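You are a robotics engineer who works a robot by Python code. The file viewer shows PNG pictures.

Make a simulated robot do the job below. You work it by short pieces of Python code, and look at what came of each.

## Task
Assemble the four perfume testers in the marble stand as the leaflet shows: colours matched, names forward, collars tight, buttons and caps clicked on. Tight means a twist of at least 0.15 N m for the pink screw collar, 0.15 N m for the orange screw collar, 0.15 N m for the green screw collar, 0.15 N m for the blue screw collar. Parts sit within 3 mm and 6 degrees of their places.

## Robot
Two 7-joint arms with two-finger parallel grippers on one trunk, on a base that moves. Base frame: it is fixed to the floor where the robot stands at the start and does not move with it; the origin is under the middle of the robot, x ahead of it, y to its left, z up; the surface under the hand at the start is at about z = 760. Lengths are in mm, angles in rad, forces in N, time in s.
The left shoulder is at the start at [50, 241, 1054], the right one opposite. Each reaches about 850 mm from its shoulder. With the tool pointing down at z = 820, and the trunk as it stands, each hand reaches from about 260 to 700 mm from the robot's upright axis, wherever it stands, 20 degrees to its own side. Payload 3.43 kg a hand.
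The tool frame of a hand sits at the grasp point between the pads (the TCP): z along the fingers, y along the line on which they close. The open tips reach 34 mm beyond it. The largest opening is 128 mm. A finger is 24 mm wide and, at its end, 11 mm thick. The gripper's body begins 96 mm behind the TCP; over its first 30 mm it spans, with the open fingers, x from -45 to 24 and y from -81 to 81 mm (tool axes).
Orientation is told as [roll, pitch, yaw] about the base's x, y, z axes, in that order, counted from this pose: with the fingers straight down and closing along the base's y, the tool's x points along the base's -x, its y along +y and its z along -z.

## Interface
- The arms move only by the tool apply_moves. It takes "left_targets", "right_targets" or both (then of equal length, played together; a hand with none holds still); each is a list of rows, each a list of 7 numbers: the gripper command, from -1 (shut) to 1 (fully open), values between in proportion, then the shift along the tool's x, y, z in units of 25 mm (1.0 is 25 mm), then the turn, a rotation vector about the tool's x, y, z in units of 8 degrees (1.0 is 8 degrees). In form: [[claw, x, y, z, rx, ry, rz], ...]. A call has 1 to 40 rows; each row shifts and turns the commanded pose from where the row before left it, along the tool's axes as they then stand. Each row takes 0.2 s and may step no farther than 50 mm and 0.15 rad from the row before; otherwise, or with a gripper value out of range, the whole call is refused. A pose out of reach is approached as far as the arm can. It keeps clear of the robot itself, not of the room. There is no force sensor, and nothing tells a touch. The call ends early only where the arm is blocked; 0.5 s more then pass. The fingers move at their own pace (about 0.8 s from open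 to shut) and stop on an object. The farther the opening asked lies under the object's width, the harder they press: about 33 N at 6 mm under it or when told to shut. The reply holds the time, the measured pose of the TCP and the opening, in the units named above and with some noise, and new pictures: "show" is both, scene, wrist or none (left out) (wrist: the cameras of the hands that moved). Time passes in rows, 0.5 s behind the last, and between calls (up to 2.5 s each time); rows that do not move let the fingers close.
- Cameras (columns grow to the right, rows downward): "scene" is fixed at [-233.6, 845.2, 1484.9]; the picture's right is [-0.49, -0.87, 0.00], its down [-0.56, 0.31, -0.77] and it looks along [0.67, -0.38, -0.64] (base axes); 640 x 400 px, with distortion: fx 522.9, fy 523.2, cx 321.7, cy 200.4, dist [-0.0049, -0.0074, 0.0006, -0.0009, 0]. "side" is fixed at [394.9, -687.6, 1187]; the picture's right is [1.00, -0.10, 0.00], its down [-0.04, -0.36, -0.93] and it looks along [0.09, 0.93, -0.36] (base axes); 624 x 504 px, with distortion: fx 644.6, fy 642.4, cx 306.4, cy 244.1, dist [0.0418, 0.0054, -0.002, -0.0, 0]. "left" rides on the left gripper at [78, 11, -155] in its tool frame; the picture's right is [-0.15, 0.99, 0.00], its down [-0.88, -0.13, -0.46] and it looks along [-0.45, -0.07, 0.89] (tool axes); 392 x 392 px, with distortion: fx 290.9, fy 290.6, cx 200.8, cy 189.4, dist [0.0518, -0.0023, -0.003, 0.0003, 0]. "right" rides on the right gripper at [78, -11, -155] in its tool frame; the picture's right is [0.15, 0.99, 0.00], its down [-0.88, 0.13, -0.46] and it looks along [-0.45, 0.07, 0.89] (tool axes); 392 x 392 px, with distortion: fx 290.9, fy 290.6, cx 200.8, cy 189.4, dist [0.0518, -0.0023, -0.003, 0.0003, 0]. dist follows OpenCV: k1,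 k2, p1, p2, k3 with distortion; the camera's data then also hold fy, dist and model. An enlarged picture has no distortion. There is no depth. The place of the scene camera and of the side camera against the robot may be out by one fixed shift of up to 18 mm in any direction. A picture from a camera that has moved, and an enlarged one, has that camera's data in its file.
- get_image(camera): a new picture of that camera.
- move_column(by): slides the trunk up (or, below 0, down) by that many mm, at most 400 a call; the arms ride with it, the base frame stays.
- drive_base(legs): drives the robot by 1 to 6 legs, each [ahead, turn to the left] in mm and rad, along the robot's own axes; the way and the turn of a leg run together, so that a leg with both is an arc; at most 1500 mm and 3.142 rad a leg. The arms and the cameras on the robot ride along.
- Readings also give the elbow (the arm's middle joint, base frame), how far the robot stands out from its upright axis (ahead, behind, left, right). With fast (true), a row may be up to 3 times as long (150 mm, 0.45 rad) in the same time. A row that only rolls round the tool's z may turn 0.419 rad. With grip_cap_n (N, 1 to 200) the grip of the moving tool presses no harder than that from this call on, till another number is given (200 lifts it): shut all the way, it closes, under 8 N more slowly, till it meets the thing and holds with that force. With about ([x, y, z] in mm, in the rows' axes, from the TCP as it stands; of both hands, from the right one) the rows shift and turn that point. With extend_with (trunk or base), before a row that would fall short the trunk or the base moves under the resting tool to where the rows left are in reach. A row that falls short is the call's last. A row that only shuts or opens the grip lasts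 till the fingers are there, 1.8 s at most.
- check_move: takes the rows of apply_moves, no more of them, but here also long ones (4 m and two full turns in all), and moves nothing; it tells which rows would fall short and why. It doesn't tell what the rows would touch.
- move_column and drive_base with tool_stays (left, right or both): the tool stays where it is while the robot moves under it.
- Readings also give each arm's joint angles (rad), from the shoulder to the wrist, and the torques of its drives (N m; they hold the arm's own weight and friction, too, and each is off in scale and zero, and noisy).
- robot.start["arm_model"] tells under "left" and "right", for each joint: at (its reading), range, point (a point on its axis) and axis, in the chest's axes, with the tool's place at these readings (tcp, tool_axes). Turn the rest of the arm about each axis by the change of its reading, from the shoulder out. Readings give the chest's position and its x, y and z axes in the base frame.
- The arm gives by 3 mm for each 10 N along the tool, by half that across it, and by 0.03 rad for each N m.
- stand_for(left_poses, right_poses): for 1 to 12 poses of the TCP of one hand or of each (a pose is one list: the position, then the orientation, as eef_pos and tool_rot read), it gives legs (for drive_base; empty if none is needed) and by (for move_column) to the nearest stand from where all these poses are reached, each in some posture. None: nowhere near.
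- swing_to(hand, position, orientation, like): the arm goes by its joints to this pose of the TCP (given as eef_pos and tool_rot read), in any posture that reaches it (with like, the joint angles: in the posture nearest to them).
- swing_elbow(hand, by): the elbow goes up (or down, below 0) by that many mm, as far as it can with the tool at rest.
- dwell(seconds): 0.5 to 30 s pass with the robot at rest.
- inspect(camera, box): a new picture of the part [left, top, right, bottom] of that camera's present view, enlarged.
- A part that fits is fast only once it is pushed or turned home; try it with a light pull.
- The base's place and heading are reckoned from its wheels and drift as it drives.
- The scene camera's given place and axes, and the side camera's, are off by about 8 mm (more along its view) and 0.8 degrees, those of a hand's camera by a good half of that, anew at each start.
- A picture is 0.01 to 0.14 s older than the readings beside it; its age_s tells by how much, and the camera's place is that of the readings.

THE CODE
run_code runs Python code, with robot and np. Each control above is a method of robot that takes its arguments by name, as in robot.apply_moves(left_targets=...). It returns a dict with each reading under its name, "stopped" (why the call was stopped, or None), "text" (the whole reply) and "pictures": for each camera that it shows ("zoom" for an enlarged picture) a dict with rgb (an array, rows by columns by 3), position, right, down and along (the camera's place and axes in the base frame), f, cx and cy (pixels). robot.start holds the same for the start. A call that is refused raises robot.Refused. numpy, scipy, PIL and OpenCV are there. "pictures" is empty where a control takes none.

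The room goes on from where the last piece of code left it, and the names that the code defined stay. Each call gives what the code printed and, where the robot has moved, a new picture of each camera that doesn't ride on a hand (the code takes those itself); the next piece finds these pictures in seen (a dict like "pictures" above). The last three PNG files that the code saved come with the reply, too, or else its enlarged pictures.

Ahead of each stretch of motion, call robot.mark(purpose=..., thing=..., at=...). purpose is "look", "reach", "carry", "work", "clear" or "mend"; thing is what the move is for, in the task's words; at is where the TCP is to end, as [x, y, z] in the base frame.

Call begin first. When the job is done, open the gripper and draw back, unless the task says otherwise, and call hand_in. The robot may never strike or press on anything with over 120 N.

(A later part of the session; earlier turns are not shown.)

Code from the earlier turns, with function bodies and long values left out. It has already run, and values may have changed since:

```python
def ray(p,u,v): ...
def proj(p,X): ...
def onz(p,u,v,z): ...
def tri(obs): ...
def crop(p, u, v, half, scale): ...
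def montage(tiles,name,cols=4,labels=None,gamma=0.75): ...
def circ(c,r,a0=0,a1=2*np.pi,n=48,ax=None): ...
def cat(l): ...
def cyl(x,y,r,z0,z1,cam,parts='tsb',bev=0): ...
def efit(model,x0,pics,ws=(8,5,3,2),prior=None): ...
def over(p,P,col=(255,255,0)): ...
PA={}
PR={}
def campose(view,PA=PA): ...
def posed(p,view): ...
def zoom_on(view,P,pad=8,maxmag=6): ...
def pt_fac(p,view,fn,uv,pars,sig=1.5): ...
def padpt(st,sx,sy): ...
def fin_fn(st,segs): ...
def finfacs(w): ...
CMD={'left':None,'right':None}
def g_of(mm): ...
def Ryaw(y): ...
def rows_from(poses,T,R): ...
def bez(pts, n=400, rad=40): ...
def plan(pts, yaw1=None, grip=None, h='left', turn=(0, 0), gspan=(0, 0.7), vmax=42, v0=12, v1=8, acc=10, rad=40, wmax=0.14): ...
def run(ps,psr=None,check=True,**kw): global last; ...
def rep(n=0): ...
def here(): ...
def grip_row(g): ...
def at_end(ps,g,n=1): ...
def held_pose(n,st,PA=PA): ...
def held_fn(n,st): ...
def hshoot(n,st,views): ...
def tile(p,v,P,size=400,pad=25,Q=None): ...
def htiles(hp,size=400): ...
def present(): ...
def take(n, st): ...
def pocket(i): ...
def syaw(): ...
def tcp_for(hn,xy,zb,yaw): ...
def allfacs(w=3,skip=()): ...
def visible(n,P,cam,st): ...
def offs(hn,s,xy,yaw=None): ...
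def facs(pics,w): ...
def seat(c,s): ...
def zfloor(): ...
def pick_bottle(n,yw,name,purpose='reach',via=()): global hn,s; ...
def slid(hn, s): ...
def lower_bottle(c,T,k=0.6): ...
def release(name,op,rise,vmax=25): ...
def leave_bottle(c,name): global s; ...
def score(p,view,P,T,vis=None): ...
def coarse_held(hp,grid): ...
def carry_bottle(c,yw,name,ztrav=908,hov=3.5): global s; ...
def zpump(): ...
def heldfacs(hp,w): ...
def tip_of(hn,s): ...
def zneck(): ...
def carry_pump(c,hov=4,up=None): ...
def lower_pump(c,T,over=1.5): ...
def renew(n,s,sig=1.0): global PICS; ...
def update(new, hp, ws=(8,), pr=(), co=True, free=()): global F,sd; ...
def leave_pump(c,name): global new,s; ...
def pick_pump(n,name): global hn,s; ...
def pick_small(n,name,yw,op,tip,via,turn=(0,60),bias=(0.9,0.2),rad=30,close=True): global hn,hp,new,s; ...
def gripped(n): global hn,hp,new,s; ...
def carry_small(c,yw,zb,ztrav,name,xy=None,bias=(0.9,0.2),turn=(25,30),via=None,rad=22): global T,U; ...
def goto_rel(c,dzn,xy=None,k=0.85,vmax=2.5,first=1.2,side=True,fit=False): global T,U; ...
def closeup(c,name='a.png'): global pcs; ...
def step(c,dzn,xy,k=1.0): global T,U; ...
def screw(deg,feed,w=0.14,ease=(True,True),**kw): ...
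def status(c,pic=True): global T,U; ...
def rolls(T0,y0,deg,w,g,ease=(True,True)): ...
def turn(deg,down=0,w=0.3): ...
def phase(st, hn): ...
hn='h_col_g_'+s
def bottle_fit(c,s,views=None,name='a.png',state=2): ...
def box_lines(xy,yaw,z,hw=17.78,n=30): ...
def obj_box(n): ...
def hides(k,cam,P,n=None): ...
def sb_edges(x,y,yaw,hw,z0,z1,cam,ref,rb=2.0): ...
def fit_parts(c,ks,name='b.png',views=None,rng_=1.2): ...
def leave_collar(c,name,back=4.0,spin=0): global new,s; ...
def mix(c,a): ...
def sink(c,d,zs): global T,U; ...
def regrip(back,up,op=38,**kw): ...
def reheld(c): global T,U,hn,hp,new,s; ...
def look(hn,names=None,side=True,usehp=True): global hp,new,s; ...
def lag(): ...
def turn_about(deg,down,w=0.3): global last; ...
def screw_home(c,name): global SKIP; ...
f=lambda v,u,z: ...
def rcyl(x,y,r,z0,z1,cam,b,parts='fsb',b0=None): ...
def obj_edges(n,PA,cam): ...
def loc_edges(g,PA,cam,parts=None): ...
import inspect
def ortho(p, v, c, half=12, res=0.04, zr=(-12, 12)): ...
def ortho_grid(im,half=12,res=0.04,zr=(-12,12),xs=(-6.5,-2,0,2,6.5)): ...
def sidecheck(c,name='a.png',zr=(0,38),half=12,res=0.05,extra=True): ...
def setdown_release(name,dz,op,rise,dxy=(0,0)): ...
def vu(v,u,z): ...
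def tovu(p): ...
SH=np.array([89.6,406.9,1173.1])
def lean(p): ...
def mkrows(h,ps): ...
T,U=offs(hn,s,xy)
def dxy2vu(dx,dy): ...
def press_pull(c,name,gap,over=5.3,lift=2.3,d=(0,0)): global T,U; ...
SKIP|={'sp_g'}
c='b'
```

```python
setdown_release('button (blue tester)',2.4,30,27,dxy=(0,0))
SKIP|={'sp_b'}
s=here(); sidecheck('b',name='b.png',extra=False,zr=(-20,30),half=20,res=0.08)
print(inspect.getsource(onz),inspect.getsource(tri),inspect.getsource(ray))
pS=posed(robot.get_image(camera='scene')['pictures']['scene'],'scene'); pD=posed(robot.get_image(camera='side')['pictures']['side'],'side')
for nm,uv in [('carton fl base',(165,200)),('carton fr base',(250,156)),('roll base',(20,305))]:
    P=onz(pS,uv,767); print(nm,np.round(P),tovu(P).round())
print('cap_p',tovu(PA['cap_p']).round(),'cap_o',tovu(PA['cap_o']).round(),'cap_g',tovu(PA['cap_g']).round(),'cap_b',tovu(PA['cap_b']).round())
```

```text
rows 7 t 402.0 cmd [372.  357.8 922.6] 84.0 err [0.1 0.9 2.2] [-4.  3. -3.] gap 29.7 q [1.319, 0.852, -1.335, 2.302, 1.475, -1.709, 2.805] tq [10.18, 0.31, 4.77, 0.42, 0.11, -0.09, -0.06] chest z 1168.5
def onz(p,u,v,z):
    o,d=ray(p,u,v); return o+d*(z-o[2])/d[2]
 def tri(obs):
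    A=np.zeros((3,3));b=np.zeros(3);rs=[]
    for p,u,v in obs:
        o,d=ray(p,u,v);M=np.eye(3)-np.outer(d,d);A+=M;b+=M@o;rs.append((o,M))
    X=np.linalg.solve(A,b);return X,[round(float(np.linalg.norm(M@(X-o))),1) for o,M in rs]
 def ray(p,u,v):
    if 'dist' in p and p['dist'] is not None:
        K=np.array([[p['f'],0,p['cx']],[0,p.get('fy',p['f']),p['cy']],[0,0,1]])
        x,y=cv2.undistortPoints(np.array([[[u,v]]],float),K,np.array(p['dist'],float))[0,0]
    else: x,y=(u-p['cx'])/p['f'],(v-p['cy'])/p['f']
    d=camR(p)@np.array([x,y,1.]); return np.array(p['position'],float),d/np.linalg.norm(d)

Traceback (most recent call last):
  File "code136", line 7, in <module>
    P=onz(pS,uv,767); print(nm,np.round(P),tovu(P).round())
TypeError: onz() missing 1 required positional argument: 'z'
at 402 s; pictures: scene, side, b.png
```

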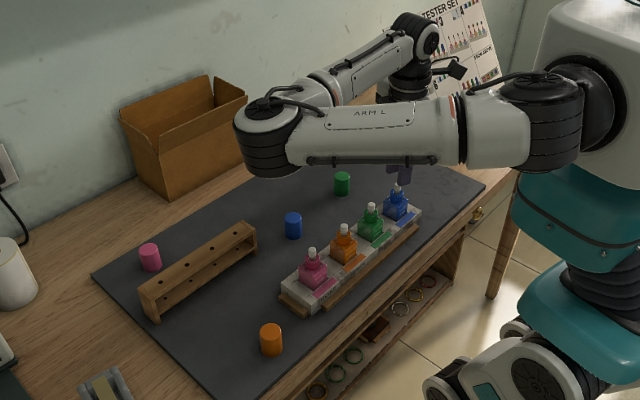

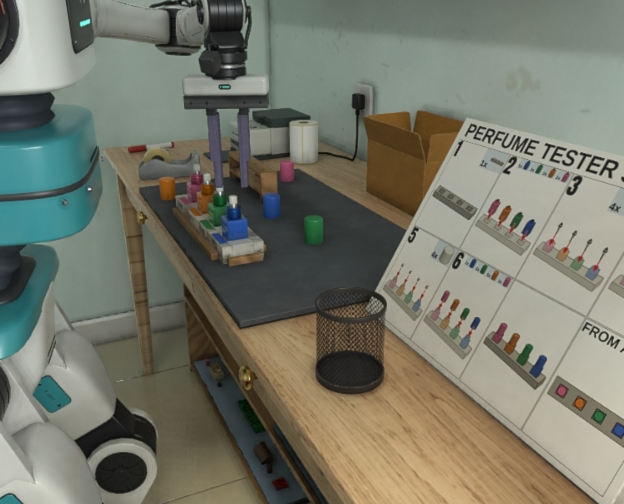

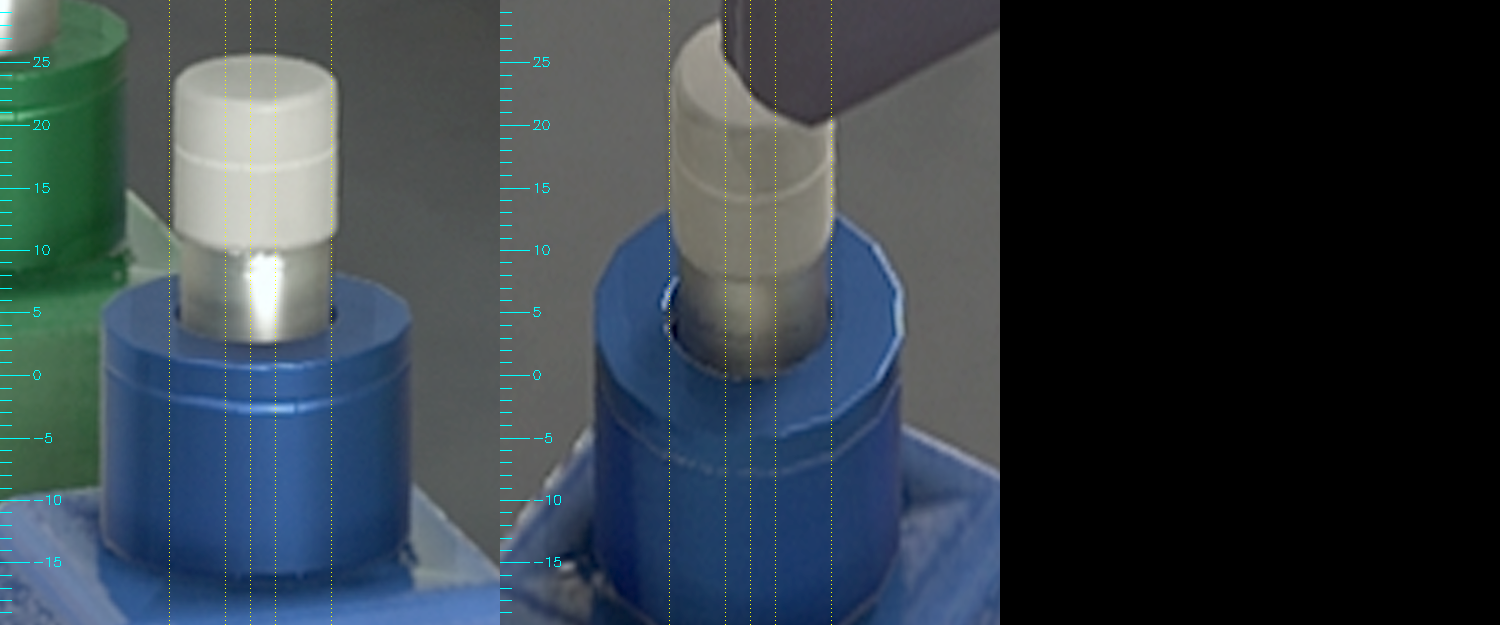

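```python
for nm,uv in [('carton fl base',(167,201)),('carton fr base',(250,156)),('roll base',(20,305))]:
    P=onz(pS,*uv,767); print(nm,np.round(P),tovu(P).round())
print('carton top fl',tri([(pS,152,141),(pD,365,124)]), 'carton bl',tri([(pS,120,113),(pD,364,117)]))
print('cap_p',tovu(PA['cap_p']).round(),'cap_o',tovu(PA['cap_o']).round(),'cap_g',tovu(PA['cap_g']).round(),'cap_b',tovu(PA['cap_b']).round())
tgt=np.r_[PA['cap_p'][:2]-[0.5,0.3],PA['zm'][0]+16+34-0.7]
ps=plan([[*tgt[:2],915],tgt],np.radians(84),g_of(56),turn=(10,60),gspan=(0,0.5),rad=50,v0=16,v1=4)
print(len(ps),robot.check_move(left_targets=mkrows('left',ps))['text'])
for p,y,g in ps: print(p.round(1),round(np.degrees(y)),tovu(p).round(1),round(np.linalg.norm(p+[0,0,236]-SH)),round(g,2))
tl=[]
for n in ['cap_p','cap_o','cap_g','cap_b']:
    for v in ['side','scene']:
        P=obj_edges(n,PA,campose(v)[0])[0]; p=zoom_on(v,P); tl.append(tile(p,v,P,330))
montage(tl,'a.png',4)
```

```text
carton fl base [675. 726. 767.] [400. 142.]
carton fr base [740. 506. 767.] [396. -87.]
roll base [ 528. 1029.  767.] [352. 475.]
carton top fl (array([671.04, 726.93, 916.44]), [3.6, 3.6]) carton bl (array([688.73, 764.77, 949.81]), [31.4, 31.4])
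cap_p [258. 272.] cap_o [-32. 246.] cap_g [ 144. -126.] cap_b [127.  38.]
18 every row is in reach
[375.6 370.4 922.4] 84 [   6.8 -105.7] 289 -0.12
[381.6 391.7 922. ] 84 [ 19.1 -87.2] 293 -0.12
[390.2 421.9 921.5] 84 [ 36.4 -61.1] 301 -0.12
[400.9 459.6 920.9] 84 [ 58.1 -28.4] 316 -0.12
[411.9 498.2 920.2] 84 [80.3  5. ] 335 -0.12
[422.9 536.9 919.6] 84 [102.5  38.5] 358 -0.12
[433.9 575.5 918.9] 84 [124.7  72. ] 384 -0.12
[444.9 614.1 918.3] 84 [146.9 105.5] 412 -0.12
[455.8 652.8 917.6] 84 [169.1 138.9] 442 -0.12
[466.8 691.4 916.9] 84 [191.3 172.4] 473 -0.12
[477.8 730.  916.3] 84 [213.5 205.9] 506 -0.12
[488.7 768.4 914.9] 84 [235.5 239.1] 539 -0.12
[496.9 797.3 898.4] 84 [252.1 264.1] 565 -0.12
[499.3 805.6 871.4] 84 [256.9 271.4] 575 -0.12
[499.4 805.8 848.9] 84 [257.1 271.6] 579 -0.12
[499.4 805.8 832.9] 84 [257.1 271.6] 581 -0.12
[499.4 805.8 823.4] 84 [257.1 271.6] 583 -0.12
[499.4 805.8 819.9] 84 [257.1 271.6] 584 -0.12
at 402 s; pictures: scene, side, a.png
```

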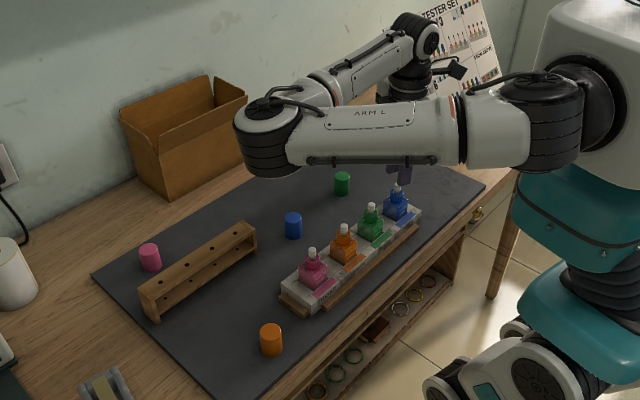

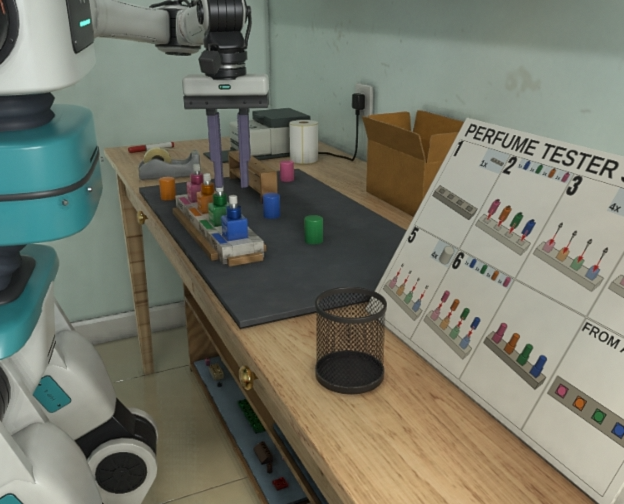

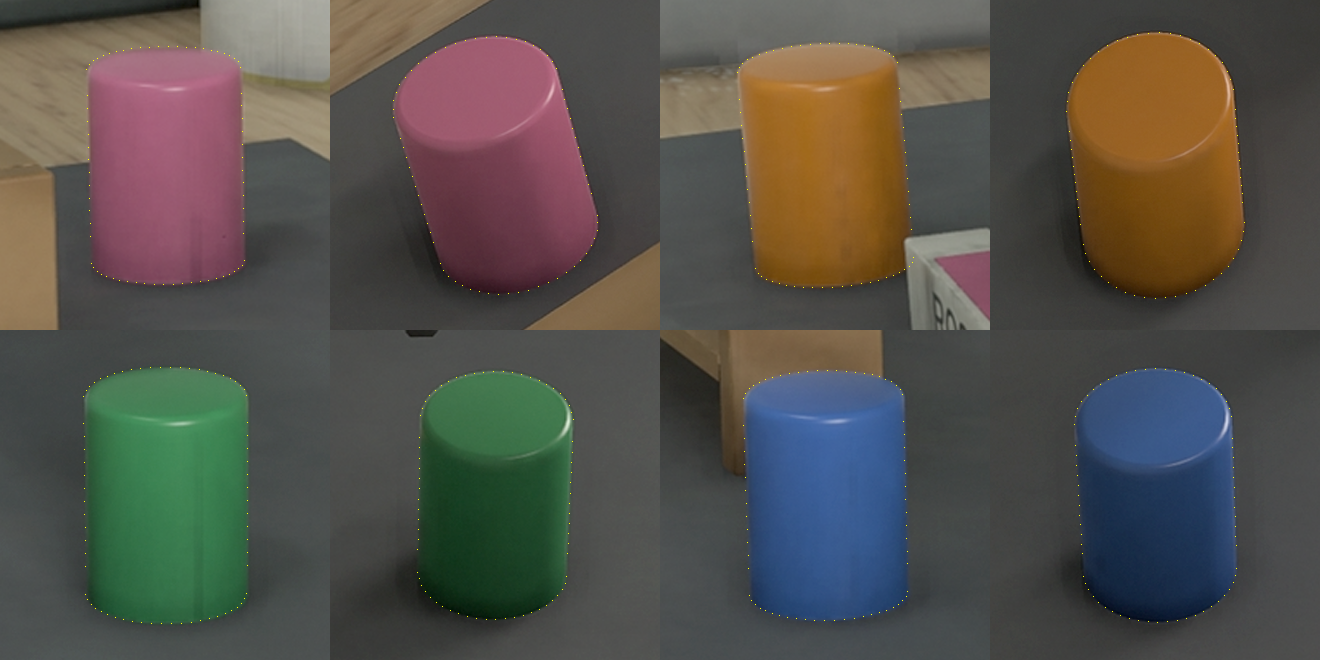

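```python
robot.mark(purpose='reach',thing='pink cap',at=tgt.tolist())
run(at_end(ps,-1,4)); gripped('cap_p')
```

```text
rows 22 t 407.4 cmd [499.4 805.8 819.9] 84.0 err [-0.7  0.8  1.6] [ 4.  0. -2.] gap 31.8 q [1.169, 1.016, -1.241, 0.724, 1.442, -1.408, 1.066] tq [12.57, 4.79, 3.62, 0.54, 0.03, -0.05, -0.02] chest z 1173.5
[]
in hand [ -0.66  -1.09 -49.63]
[('L1', 'h_cap_p', 0.2, 37)]
h_cap_p [ -1.09  -0.17 -49.55  -1.7    2.35  -0.  ] [0.13 0.07 0.54 3.2  6.02 1.  ]
at 407 s; pictures: scene, side, a.png
```

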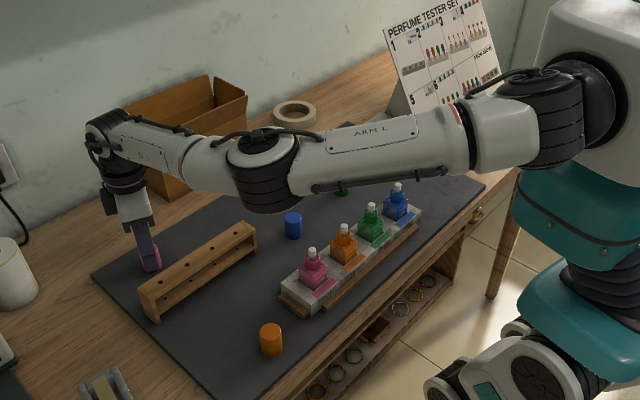

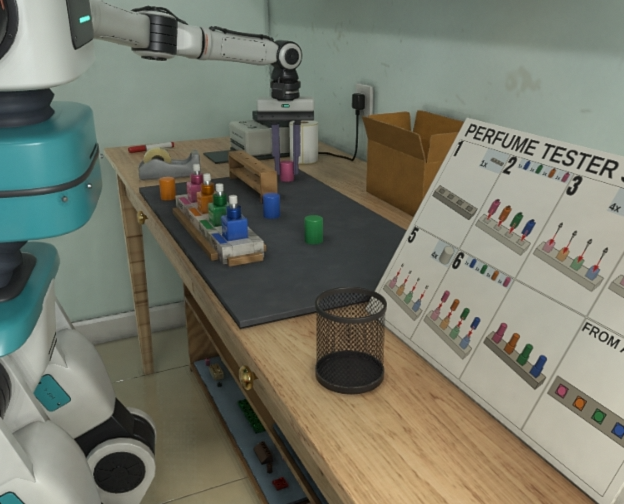

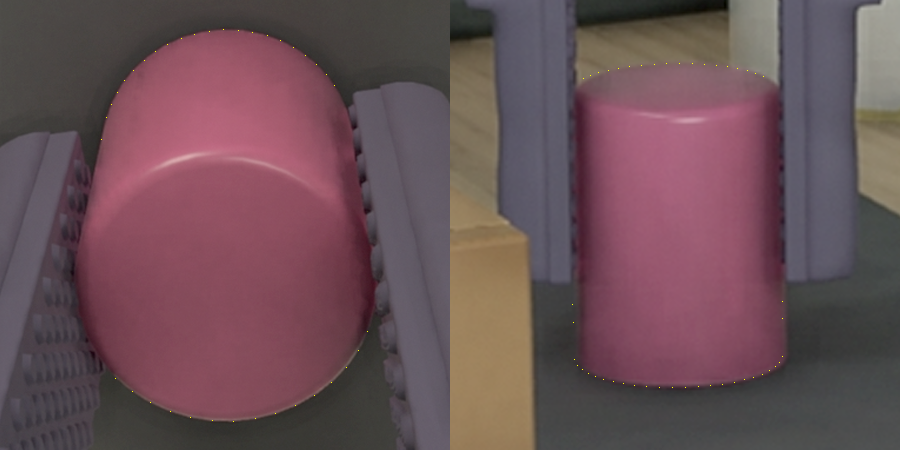

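```python
def topfit(c,views=('side','scene'),st=None):
    # collar and button together, from the given views
    x0=PA['sc_'+c].copy(); zn=zneck(); Q=np.array([[x0[0]-14,x0[1],zn-15],[x0[0]+14,x0[1],zn+26]]); pics=[]
    for v in views:
        p=zoom_on(v,Q); q=posed(p,v); pics.append(q)
    def model(x,p):
        cam=p['position']; d=PA['but']
        a=cyl(x[0],x[1],PA['col'][0],zn-12.6,zn+4.4,cam,'s'); b=rcyl(x[0]+x[2],x[1]+x[3],d[0],zn+11.9+x[4],zn+11.9+d[1]+x[4],cam,d[2],'fs',d[3])
        return cat([a,b])
    x,info=efit(model,[x0[0],x0[1],0,0,0],pics,ws=(8,5,3,2),prior=[3,3,1,1,1])
    print(c,'collar',x[:2].round(2),'moved',(x[:2]-x0[:2]).round(2),'button off',x[2:].round(2),info)
    tl=[]
    for q in pics:
        P=model(x,q)[0]; uv=proj(q,P); m=(uv.min(0)+uv.max(0))/2; hf=(uv.max(0)-uv.min(0)).max()/2+20; tl.append(over(crop(q,m[0],m[1],hf,330.01/(2*hf)),P)[:330,:330])
    return x,tl
TOP={}; tl=[]
for c in 'pogb': TOP[c],t=topfit(c); tl+=t
montage(tl,'a.png',4)
```

```text
p collar [302.7  580.43] moved [0.48 0.19] button off [ 0.28 -0.03 -0.36] (0.36, 139, 144)
o collar [325.17 505.71] moved [ 0.31 -0.19] button off [ 0.36 -0.33 -0.38] (0.48, 138, 144)
g collar [349.03 432.48] moved [-0.3   0.04] button off [ 0.49 -0.01 -0.37] (0.46, 144, 144)
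b collar [373.01 357.22] moved [ 0.42 -0.57] button off [-0.12 -0.39 -0.36] (0.46, 144, 144)
at 407 s; pictures: a.png
```

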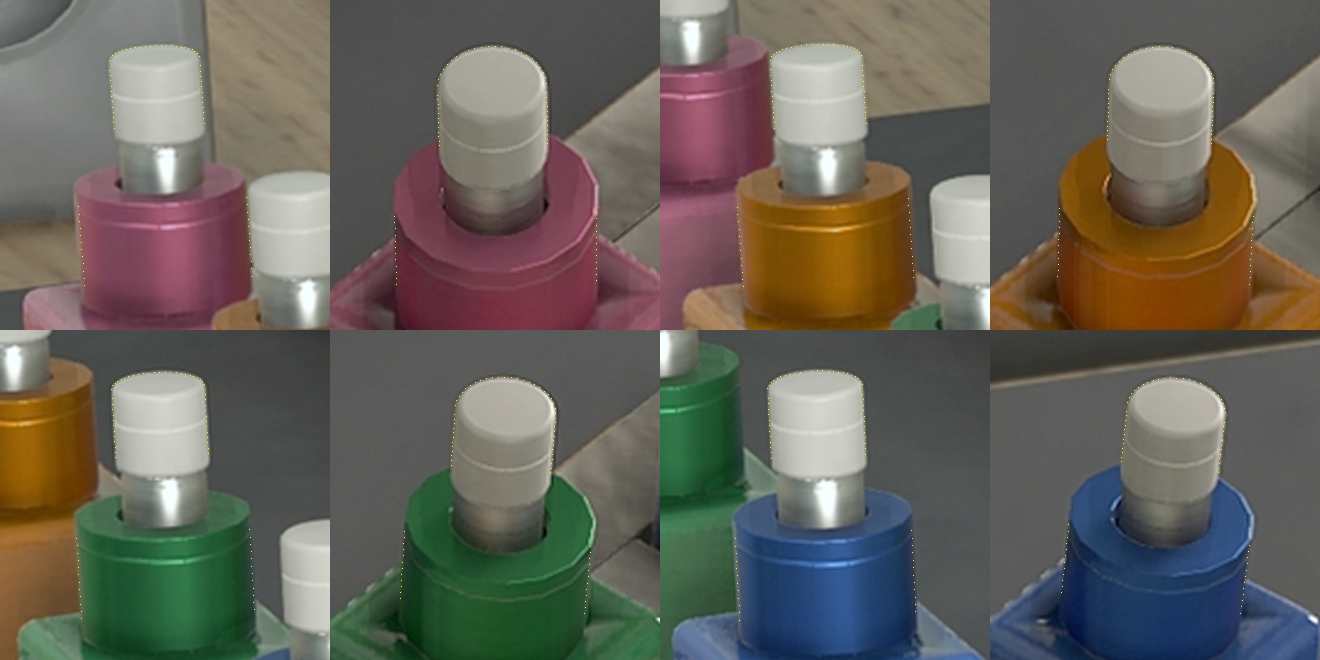

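```python
for c in 'pogb':
    d=TOP[c][:2]-PA['sc_'+c][:2]
    for k in ('sc_','sb_','sp_'): renew(k+c,s); PA[k+c][:2]+=d; PR[k+c]=(PA[k+c].copy(),PR[k+c][1])
def capcheck(c,name='a.png',zr=(-22,26),half=22,res=0.08):
    c0=np.r_[PA['sc_'+c][:2],zneck()]; Q=np.array([c0+[half,0,zr[0]],c0+[-half,0,zr[1]]]); tl=[]
    for v in ('side','scene'):
        p=zoom_on(v,Q); im,e=ortho(p,v,c0,half=half,res=res,zr=zr); tl.append(ortho_grid(im,half=half,res=res,zr=zr,xs=(-16.5,-12.2,0,12.2,16.5)))
    h,w=tl[0].shape[:2]
    P=held_fn(hn,s)(PA,campose(s)[0])[0]; Q=np.vstack([P,circ(c0+[0,0,-13],22)[0]]); p=zoom_on(s,Q); t=tile(p,s,np.vstack([P,circ(c0+[0,0,-12.6],12.2)[0]]),w,Q=Q,pad=5); tl.append(np.vstack([t,np.zeros((h-t.shape[0],w,3),np.uint8)]) if h>=t.shape[0] else t[:h])
    montage(tl,name,3,gamma=0.7)
def carry_cap(c,name,yw,z1,zt=893,bias=(0.5,0.4),turn=(30,50),via=(),rad=18):
    global T,U
    xy=PA['sc_'+c][:2].copy(); tgt=tcp_for(hn,xy-bias,zneck()+8.3-0.6,yw); T0=CMD['left'][0]; o=-PA[hn][2]
    ps=plan([[*T0[:2],z1+o],*[[*v[:2],v[2]+o] for v in via],[*tgt[:2],zt+o],tgt],yw,turn=turn,rad=rad,v0=6,acc=6,v1=3)
    for p,y,g in ps[-8:]: print((p[:2]-tgt[:2]).round(1),round(p[2]-o,1))
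    robot.mark(purpose='carry',thing=name,at=tgt.tolist()); run(ps)
    look(hn); T,U=offs(hn,s,xy); print(PA[hn],'above neck',T[2]-zneck()); capcheck(c)
c='p'; carry_cap(c,'pink cap',np.radians(90),868)
```

```text
[42.9 48.8] 887.6
[26.5 30.2] 889.6
[12.6 14.4] 891.4
[2.1 2.4] 886.8
[0. 0.] 873.9
[0. 0.] 864.1
[0. 0.] 858.2
[0. 0.] 855.8
rows 19 t 411.6 cmd [302.  581.1 905.3] 90.0 err [1.4 1.7 0.2] [ 1. -1. -4.] gap 31.8 q [1.248, 1.738, -1.403, 2.33, 1.506, -1.426, 2.086] tq [3.45, 2.69, 4.66, 0.29, -0.01, 0.03, -0.03] chest z 1173.7
[('L1', 'cap_b', 0.3, 72), ('L1', 'cap_o', 0.2, 22), ('L1', 'stand', 0.6, 37), ('L1', 'stand', 0.5, 70), ('L1', 'sb_p', 1.6, 6), ('L1', 'sb_o', 0.9, 70), ('L1', 'sc_o', 0.8, 63), ('L1', 'h_cap_p', 0.2, 37), ('si', 'h_cap_p', 0.4, 45)]
bottom [302.56 581.95 856.06] offset (v,u) [0.33 1.49] tilt mrad [-3.4 -0.7] yaw err deg None tcp-cmd [ 0.36  2.06 -0.14]
[ -1.18  -0.16 -49.13  -3.07  -1.84  -0.  ] above neck 7.984490188559562
at 412 s; pictures: scene, side, a.png
```

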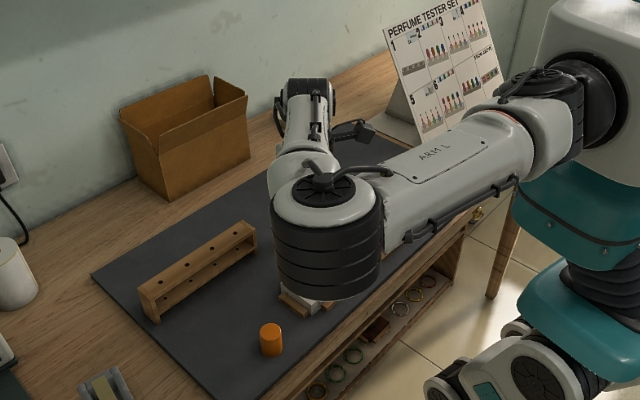

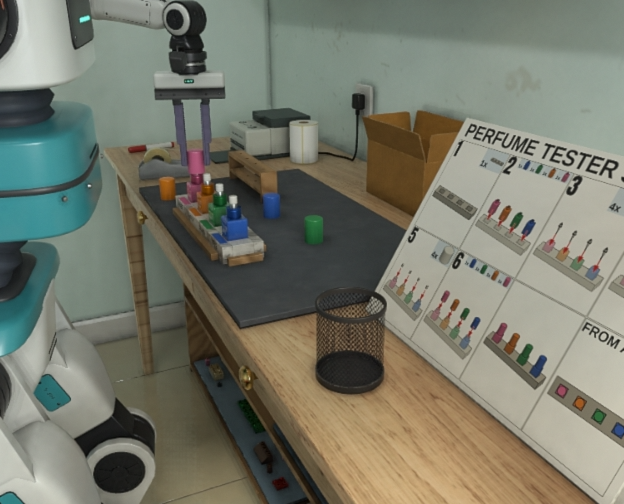

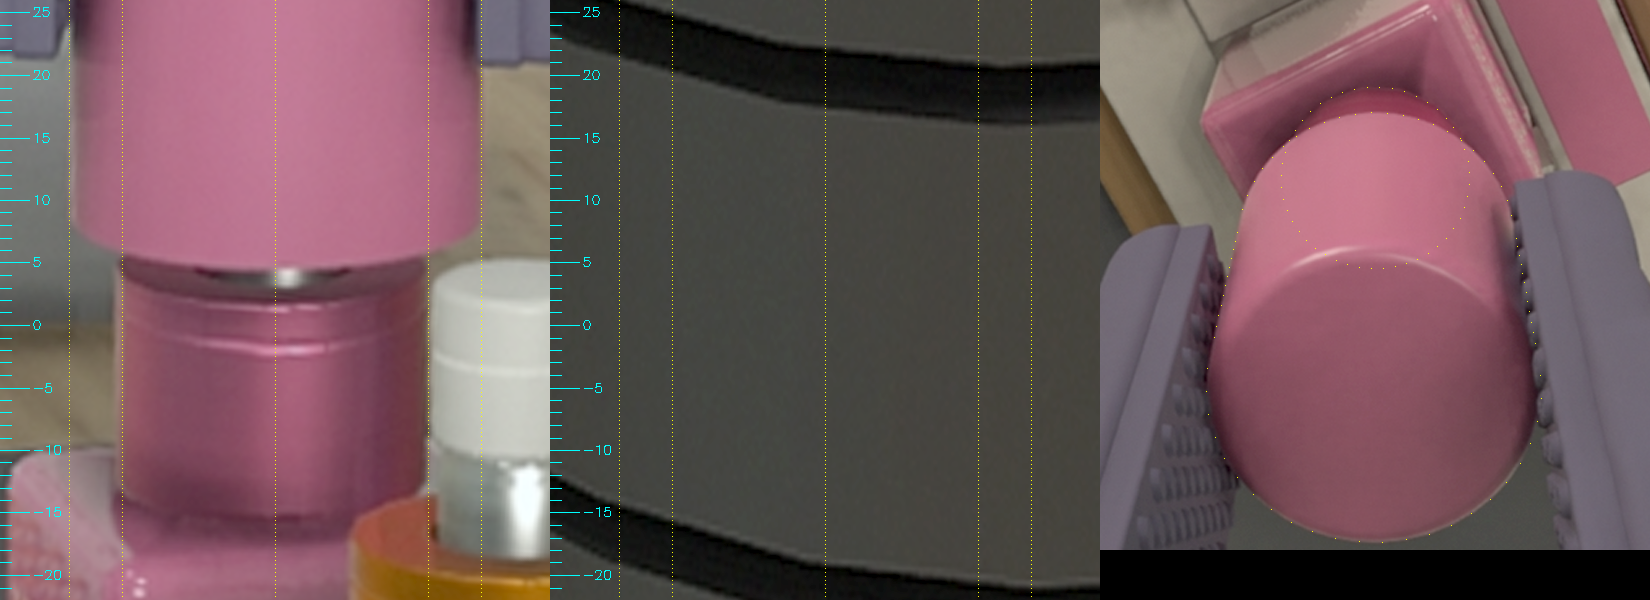

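```python
robot.mark(purpose='carry',thing='pink cap',at=(CMD['left'][0]+[-0.3,-1.5,-7.5]).tolist())
sink(c,dxy2vu(-0.3,-1.5),[0.8,2.5,5.0,7.5]); print('lag',lag()); capcheck(c)
```

```text
rows 4 t 412.7 cmd [301.7 579.6 897.8] 90.0 err [0.9 1.  0.9] [ 1. -1. -4.] gap 31.8 q [1.232, 1.73, -1.415, 2.332, 1.484, -1.403, 2.098] tq [3.32, 2.71, 4.4, 0.41, 0.0, 0.06, -0.01] chest z 1173.7
[('L1', 'cap_b', 0.4, 64), ('L1', 'stand', 0.6, 32), ('L1', 'stand', 0.6, 59), ('L1', 'sb_o', 0.6, 71), ('L1', 'sc_o', 0.6, 68)]
bottom [302.56 579.63 848.95] offset (v,u) [-0.36 -0.47] tilt mrad [-5.1 -1.3] yaw err deg None tcp-cmd [0.57 1.21 0.24]
above neck 0.87
lag -0.5592034599605313
at 413 s; pictures: scene, side, a.png
```

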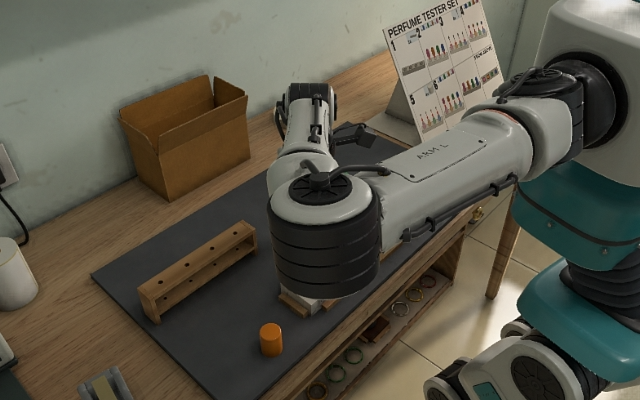

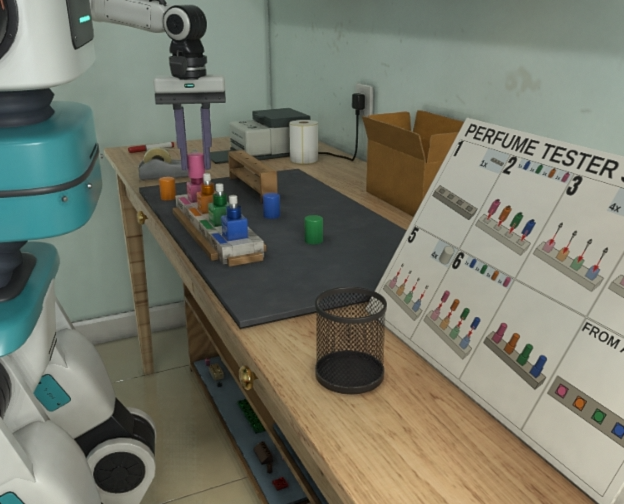

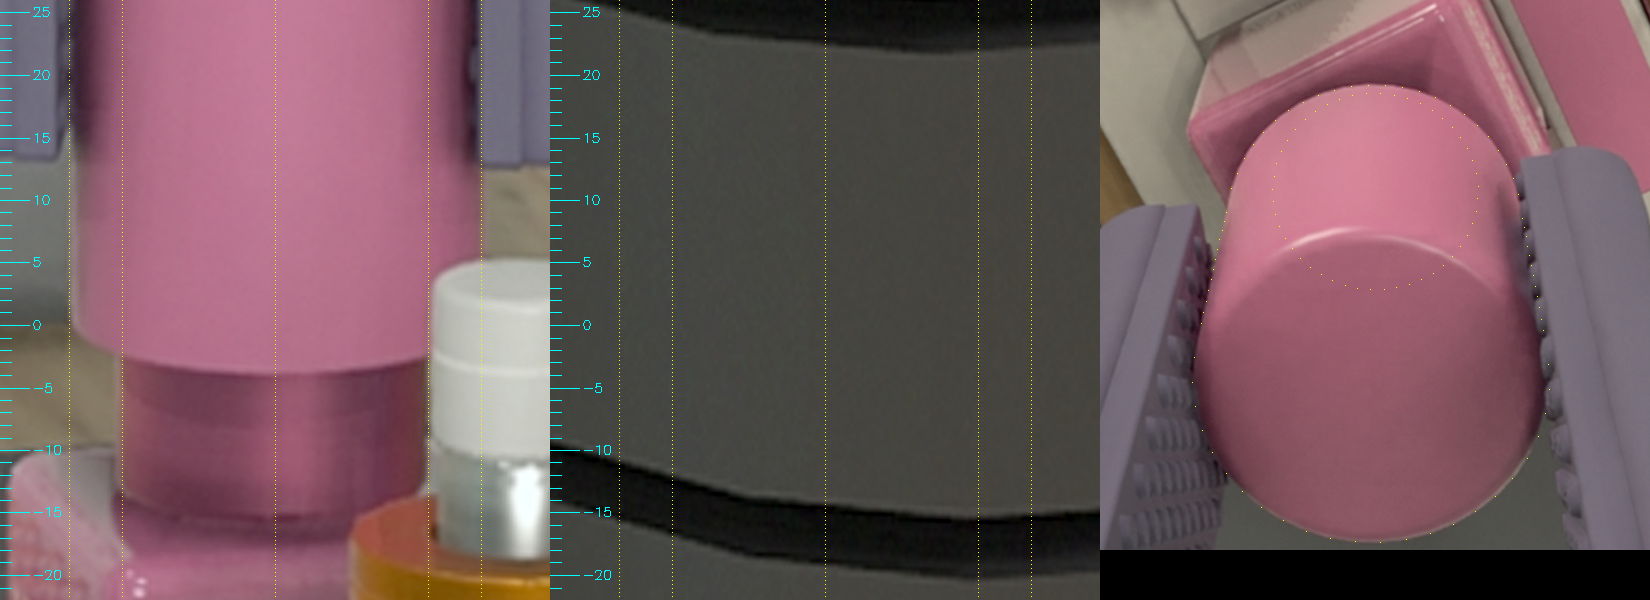

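```python
robot.mark(purpose='work',thing='pink cap: press home',at=(CMD['left'][0]+[-0.2,0.4,-16.5]).tolist())
sink(c,dxy2vu(-0.2,0.4),[3,6.5,10,12.5,14.5,16.5]); print('lag',lag()); slid(hn,s); capcheck(c)
```

```text
rows 6 t 414.3 cmd [301.5 580.  881.3] 90.0 err [0.2 2.1 4.5] [-1. -3. -4.] gap 31.8 q [1.203, 1.721, -1.442, 2.325, 1.447, -1.363, 2.103] tq [1.69, 2.0, 2.56, 0.12, -0.08, 0.38, 0.0] chest z 1173.7
[('L1', 'cap_b', 0.5, 56), ('L1', 'stand', 0.5, 29), ('L1', 'stand', 0.6, 57), ('L1', 'sb_o', 0.6, 61), ('L1', 'sc_o', 0.6, 70)]
bottom [301.91 579.93 835.9 ] offset (v,u) [-0.89  0.  ] tilt mrad [-6.5 -4.1] yaw err deg None tcp-cmd [0.05 0.97 3.7 ]
above neck -12.18
lag 2.895656080428762
slid [ 0.1   0.   -0.19] 0.2225116227179842 37
at 414 s; pictures: scene, side, a.png
```

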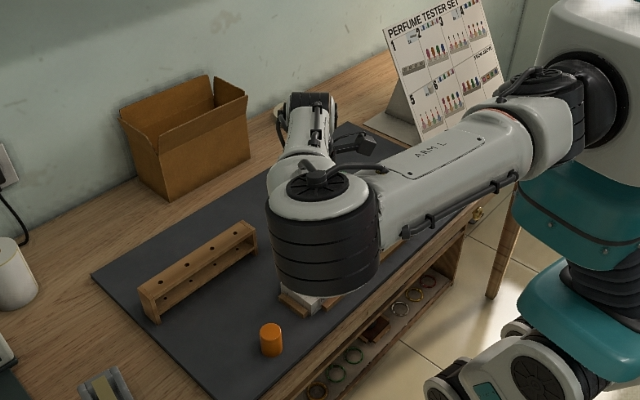

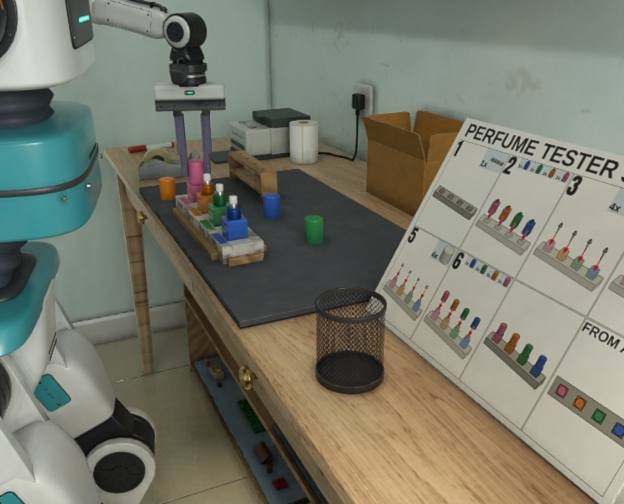

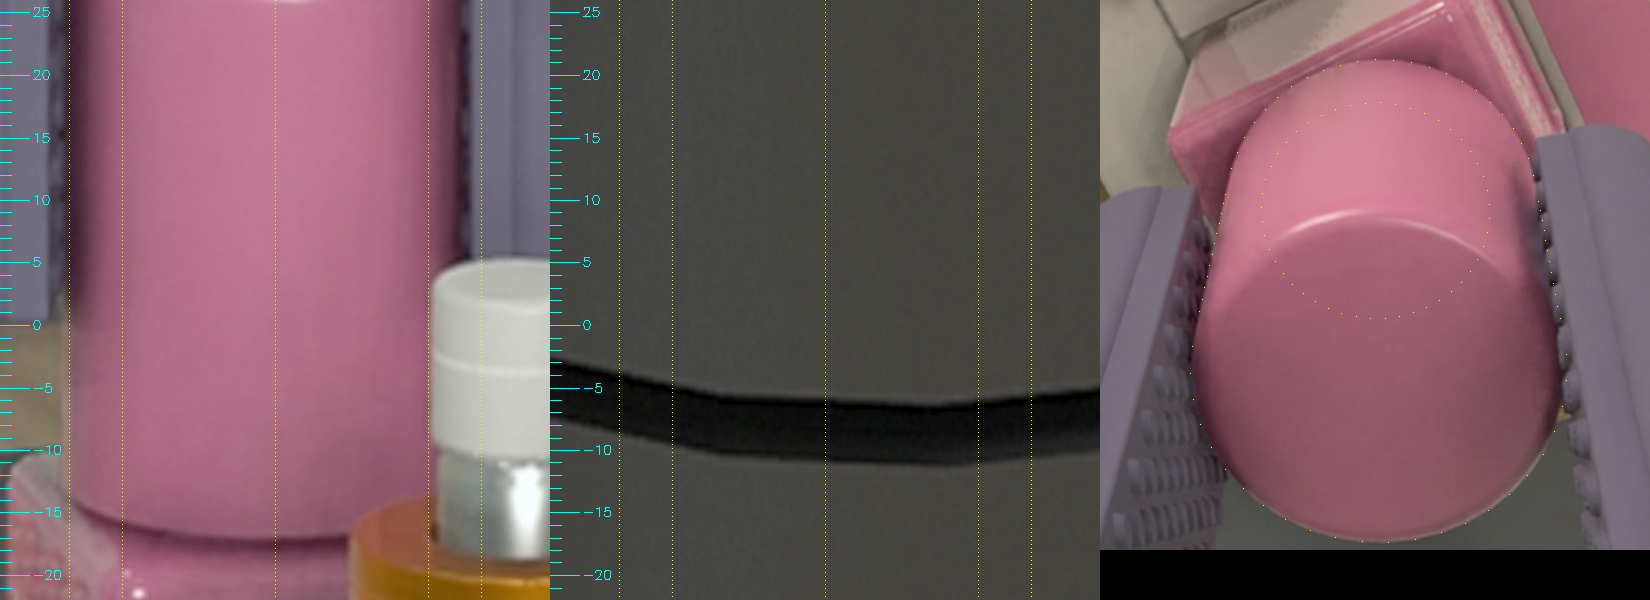

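```python
T0,y=CMD['left']
robot.mark(purpose='work',thing='pink cap: press home, light pull',at=(T0+[0.3,0,6.3]).tolist())
run([(T0+[0.3,0,z],y,-1) for z in (-1.8,-3.4,-3.4,0,3.4,6.3)])
look(hn,usehp=False); T,U=offs(hn,s,PA['sc_p'][:2]); print('above neck',T[2]-zneck(),'lag',lag()); slid(hn,s); capcheck(c)
```

```text
rows 6 t 415.9 cmd [301.8 580.  887.6] 90.0 err [ 0.6  1.5 -0. ] [ 1. -1. -4.] gap 31.8 q [1.204, 1.723, -1.433, 2.325, 1.456, -1.37, 2.101] tq [4.36, 3.56, 4.93, 0.92, -0.05, 0.03, 0.03] chest z 1173.3
[('L1', 'cap_b', 0.5, 57), ('L1', 'stand', 0.6, 29), ('L1', 'stand', 0.5, 57), ('L1', 'sb_o', 0.6, 68), ('L1', 'sc_o', 0.6, 70)]
bottom [302.21 579.93 837.77] offset (v,u) [-0.62 -0.33] tilt mrad [-4.8 -1.1] yaw err deg None tcp-cmd [ 0.14  1.12 -0.74]
above neck -10.312319310089606 lag -1.5375699575853787
slid [ 0.13  0.02 -0.2 ] 0.2596997416450637 37
at 416 s; pictures: scene, side, a.png
```

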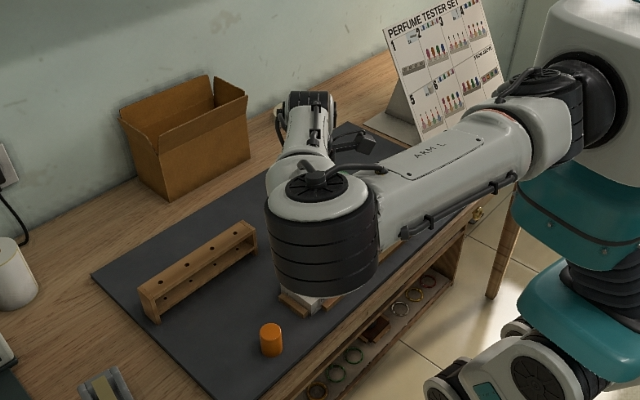

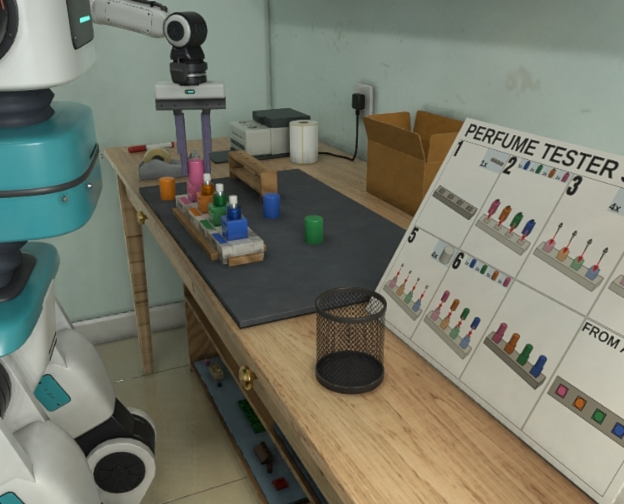

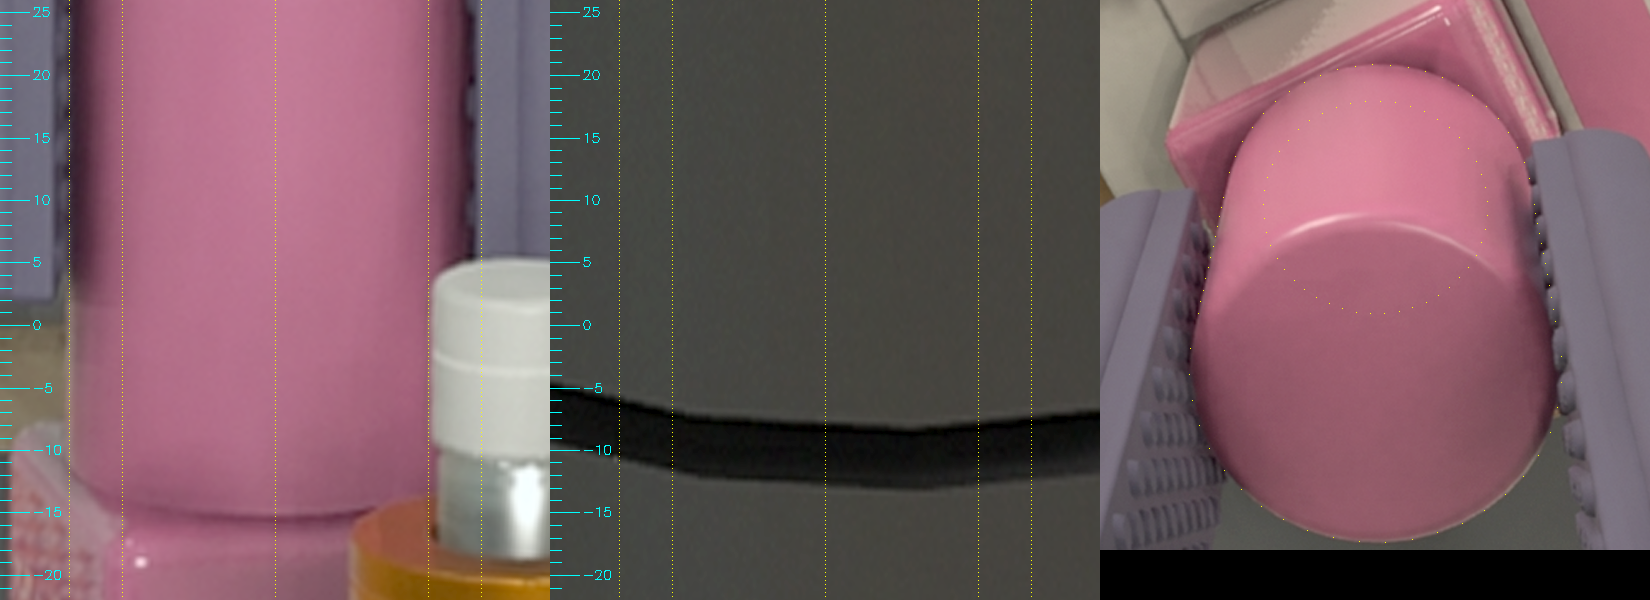

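```python
setdown_release('pink cap',3.4,52,40,dxy=(0.1,0.1))
SKIP|={'sc_p','sb_p'}
pick_small('cap_o','orange cap',np.radians(90),56,16.0,via=lambda t:[[*t[:2],905]],turn=(10,60),bias=(0.4,0.3),rad=50)
def seatcheck(cs,name='b.png'):
    tl=[]
    for c in cs:
        c0=np.r_[PA['sc_'+c][:2],zneck()]; Q=np.array([c0+[26,0,-28],c0+[-26,0,38]])
        for v in ('side','scene'):
            p=zoom_on(v,Q); im,e=ortho(p,v,c0,half=26,res=0.13,zr=(-34,46)); tl.append(ortho_grid(im,half=26,res=0.13,zr=(-34,46),xs=(0,)))
    montage(tl,name,4,gamma=0.7)
seatcheck('po')
```

```text
rows 8 t 418.0 cmd [301.9 580.1 924.2] 90.0 err [-0.7  1.  -0.1] [ 1. -1. -4.] gap 51.9 q [1.255, 1.749, -1.339, 2.346, 1.555, -1.477, 2.087] tq [3.55, 3.0, 4.54, -0.07, 0.03, 0.04, -0.07] chest z 1173.4
rows 13 t 421.5 cmd [231.1 693.6 819.9] 90.0 err [-0.4  0.7  0.5] [ 2. -1. -4.] gap 31.7 q [1.122, 1.965, -1.681, 2.093, 1.45, -1.033, 1.635] tq [0.95, 4.65, 4.45, 0.49, 0.04, -0.06, -0.02] chest z 1169.9
[]
in hand [ -1.    -0.76 -48.7 ]
[('L1', 'h_cap_o', 0.2, 36)]
h_cap_o [ -0.55  -0.05 -48.68  -0.05  -0.58  -0.  ] [0.13 0.08 0.54 3.22 6.03 1.  ]
at 422 s; pictures: scene, side, a.png, b.png
```

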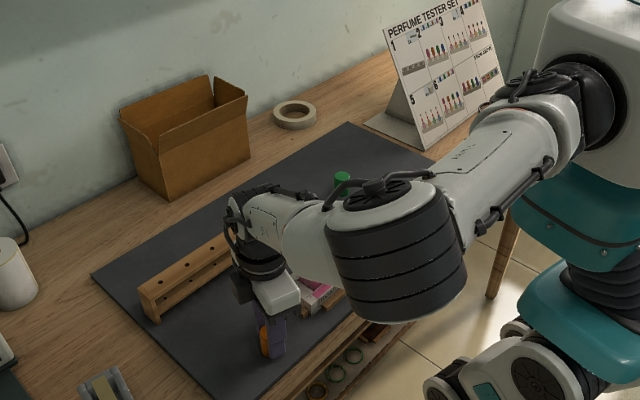

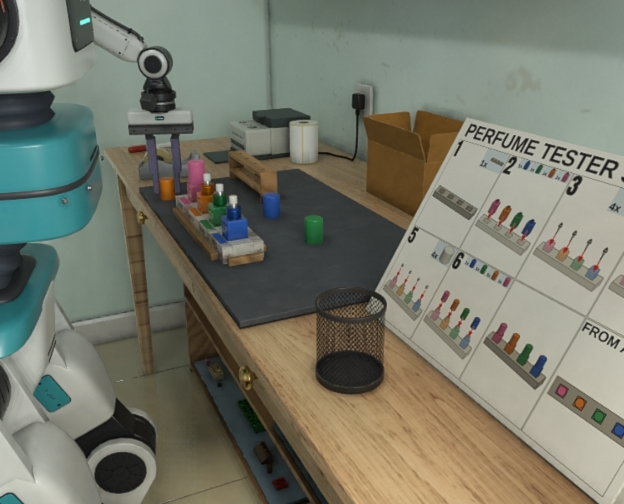

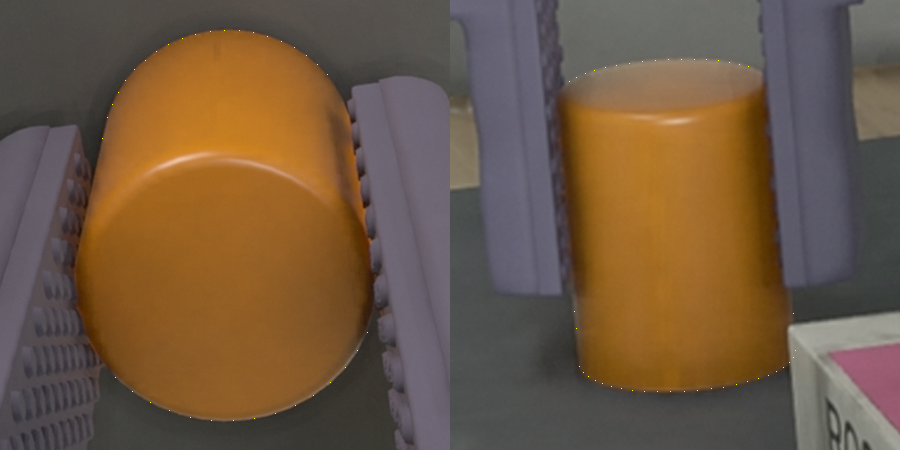

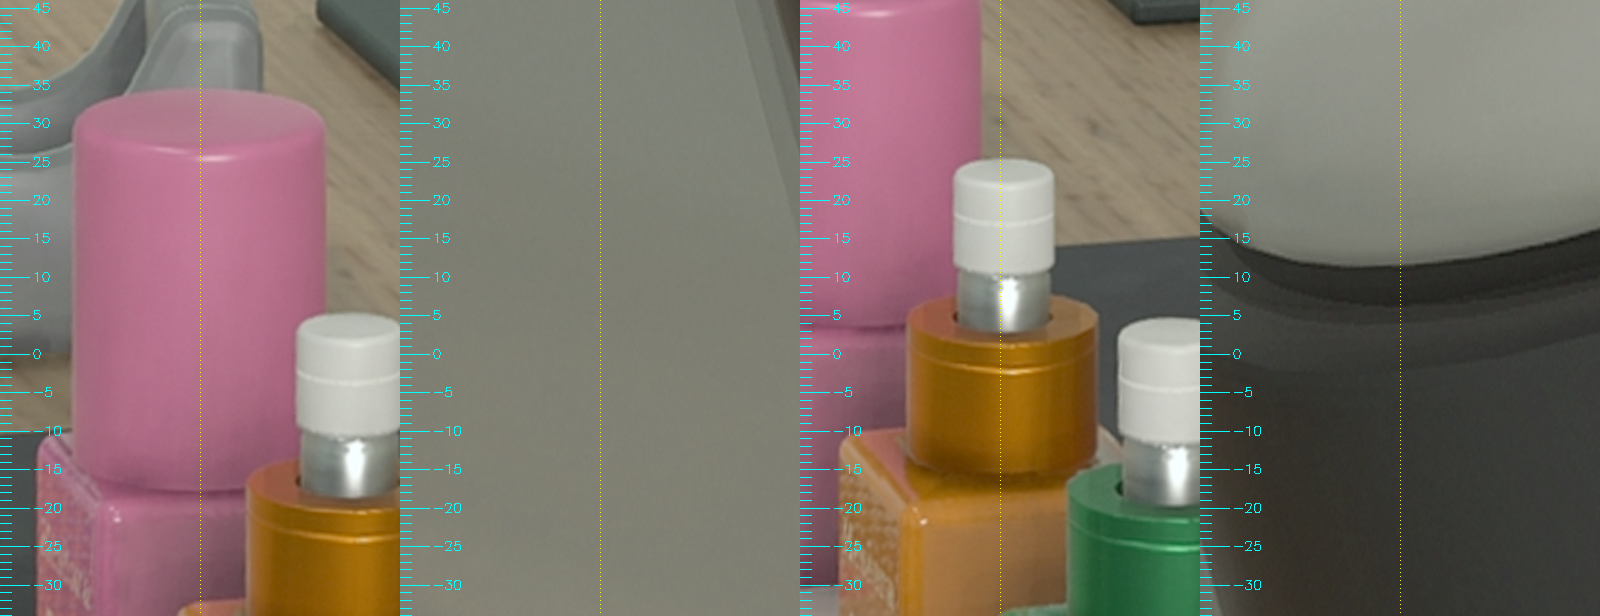

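```python
c='o'; carry_cap(c,'orange cap',np.radians(90),890,zt=896,bias=(0.3,1.0),rad=22)
```

```text
[-29.9  60.1] 894.1
[-18.5  37.1] 894.8
[-8.7 17.6] 895.4
[-1.7  3.4] 888.4
[-0.  0.] 875.0
[0. 0.] 864.8
[0. 0.] 858.4
[0. 0.] 855.8
rows 17 t 425.2 cmd [324.8 505.3 904.5] 90.0 err [0.6 1.3 0.4] [ 1. -1. -4.] gap 31.7 q [1.11, 1.473, -1.225, 2.403, 1.459, -1.527, 2.409] tq [5.49, 3.91, 4.33, 0.68, 0.0, 0.07, -0.02] chest z 1171.5
[('L1', 'cap_b', 0.5, 72), ('L1', 'stand', 0.5, 35), ('L1', 'stand', 0.4, 61), ('L1', 'sb_o', 0.4, 16), ('L1', 'sb_g', 0.8, 63), ('L1', 'sc_g', 1.1, 70), ('L1', 'h_cap_o', 0.4, 36), ('si', 'h_cap_o', 0.3, 45)]
bottom [325.45 505.67 855.9 ] offset (v,u) [ 0.25 -0.13] tilt mrad [ 4.8 -6.2] yaw err deg None tcp-cmd [0.61 0.98 0.04]
[ -0.55  -0.06 -48.61   4.06  -6.89   0.  ] above neck 7.8162975210869945
at 425 s; pictures: scene, side, a.png
```

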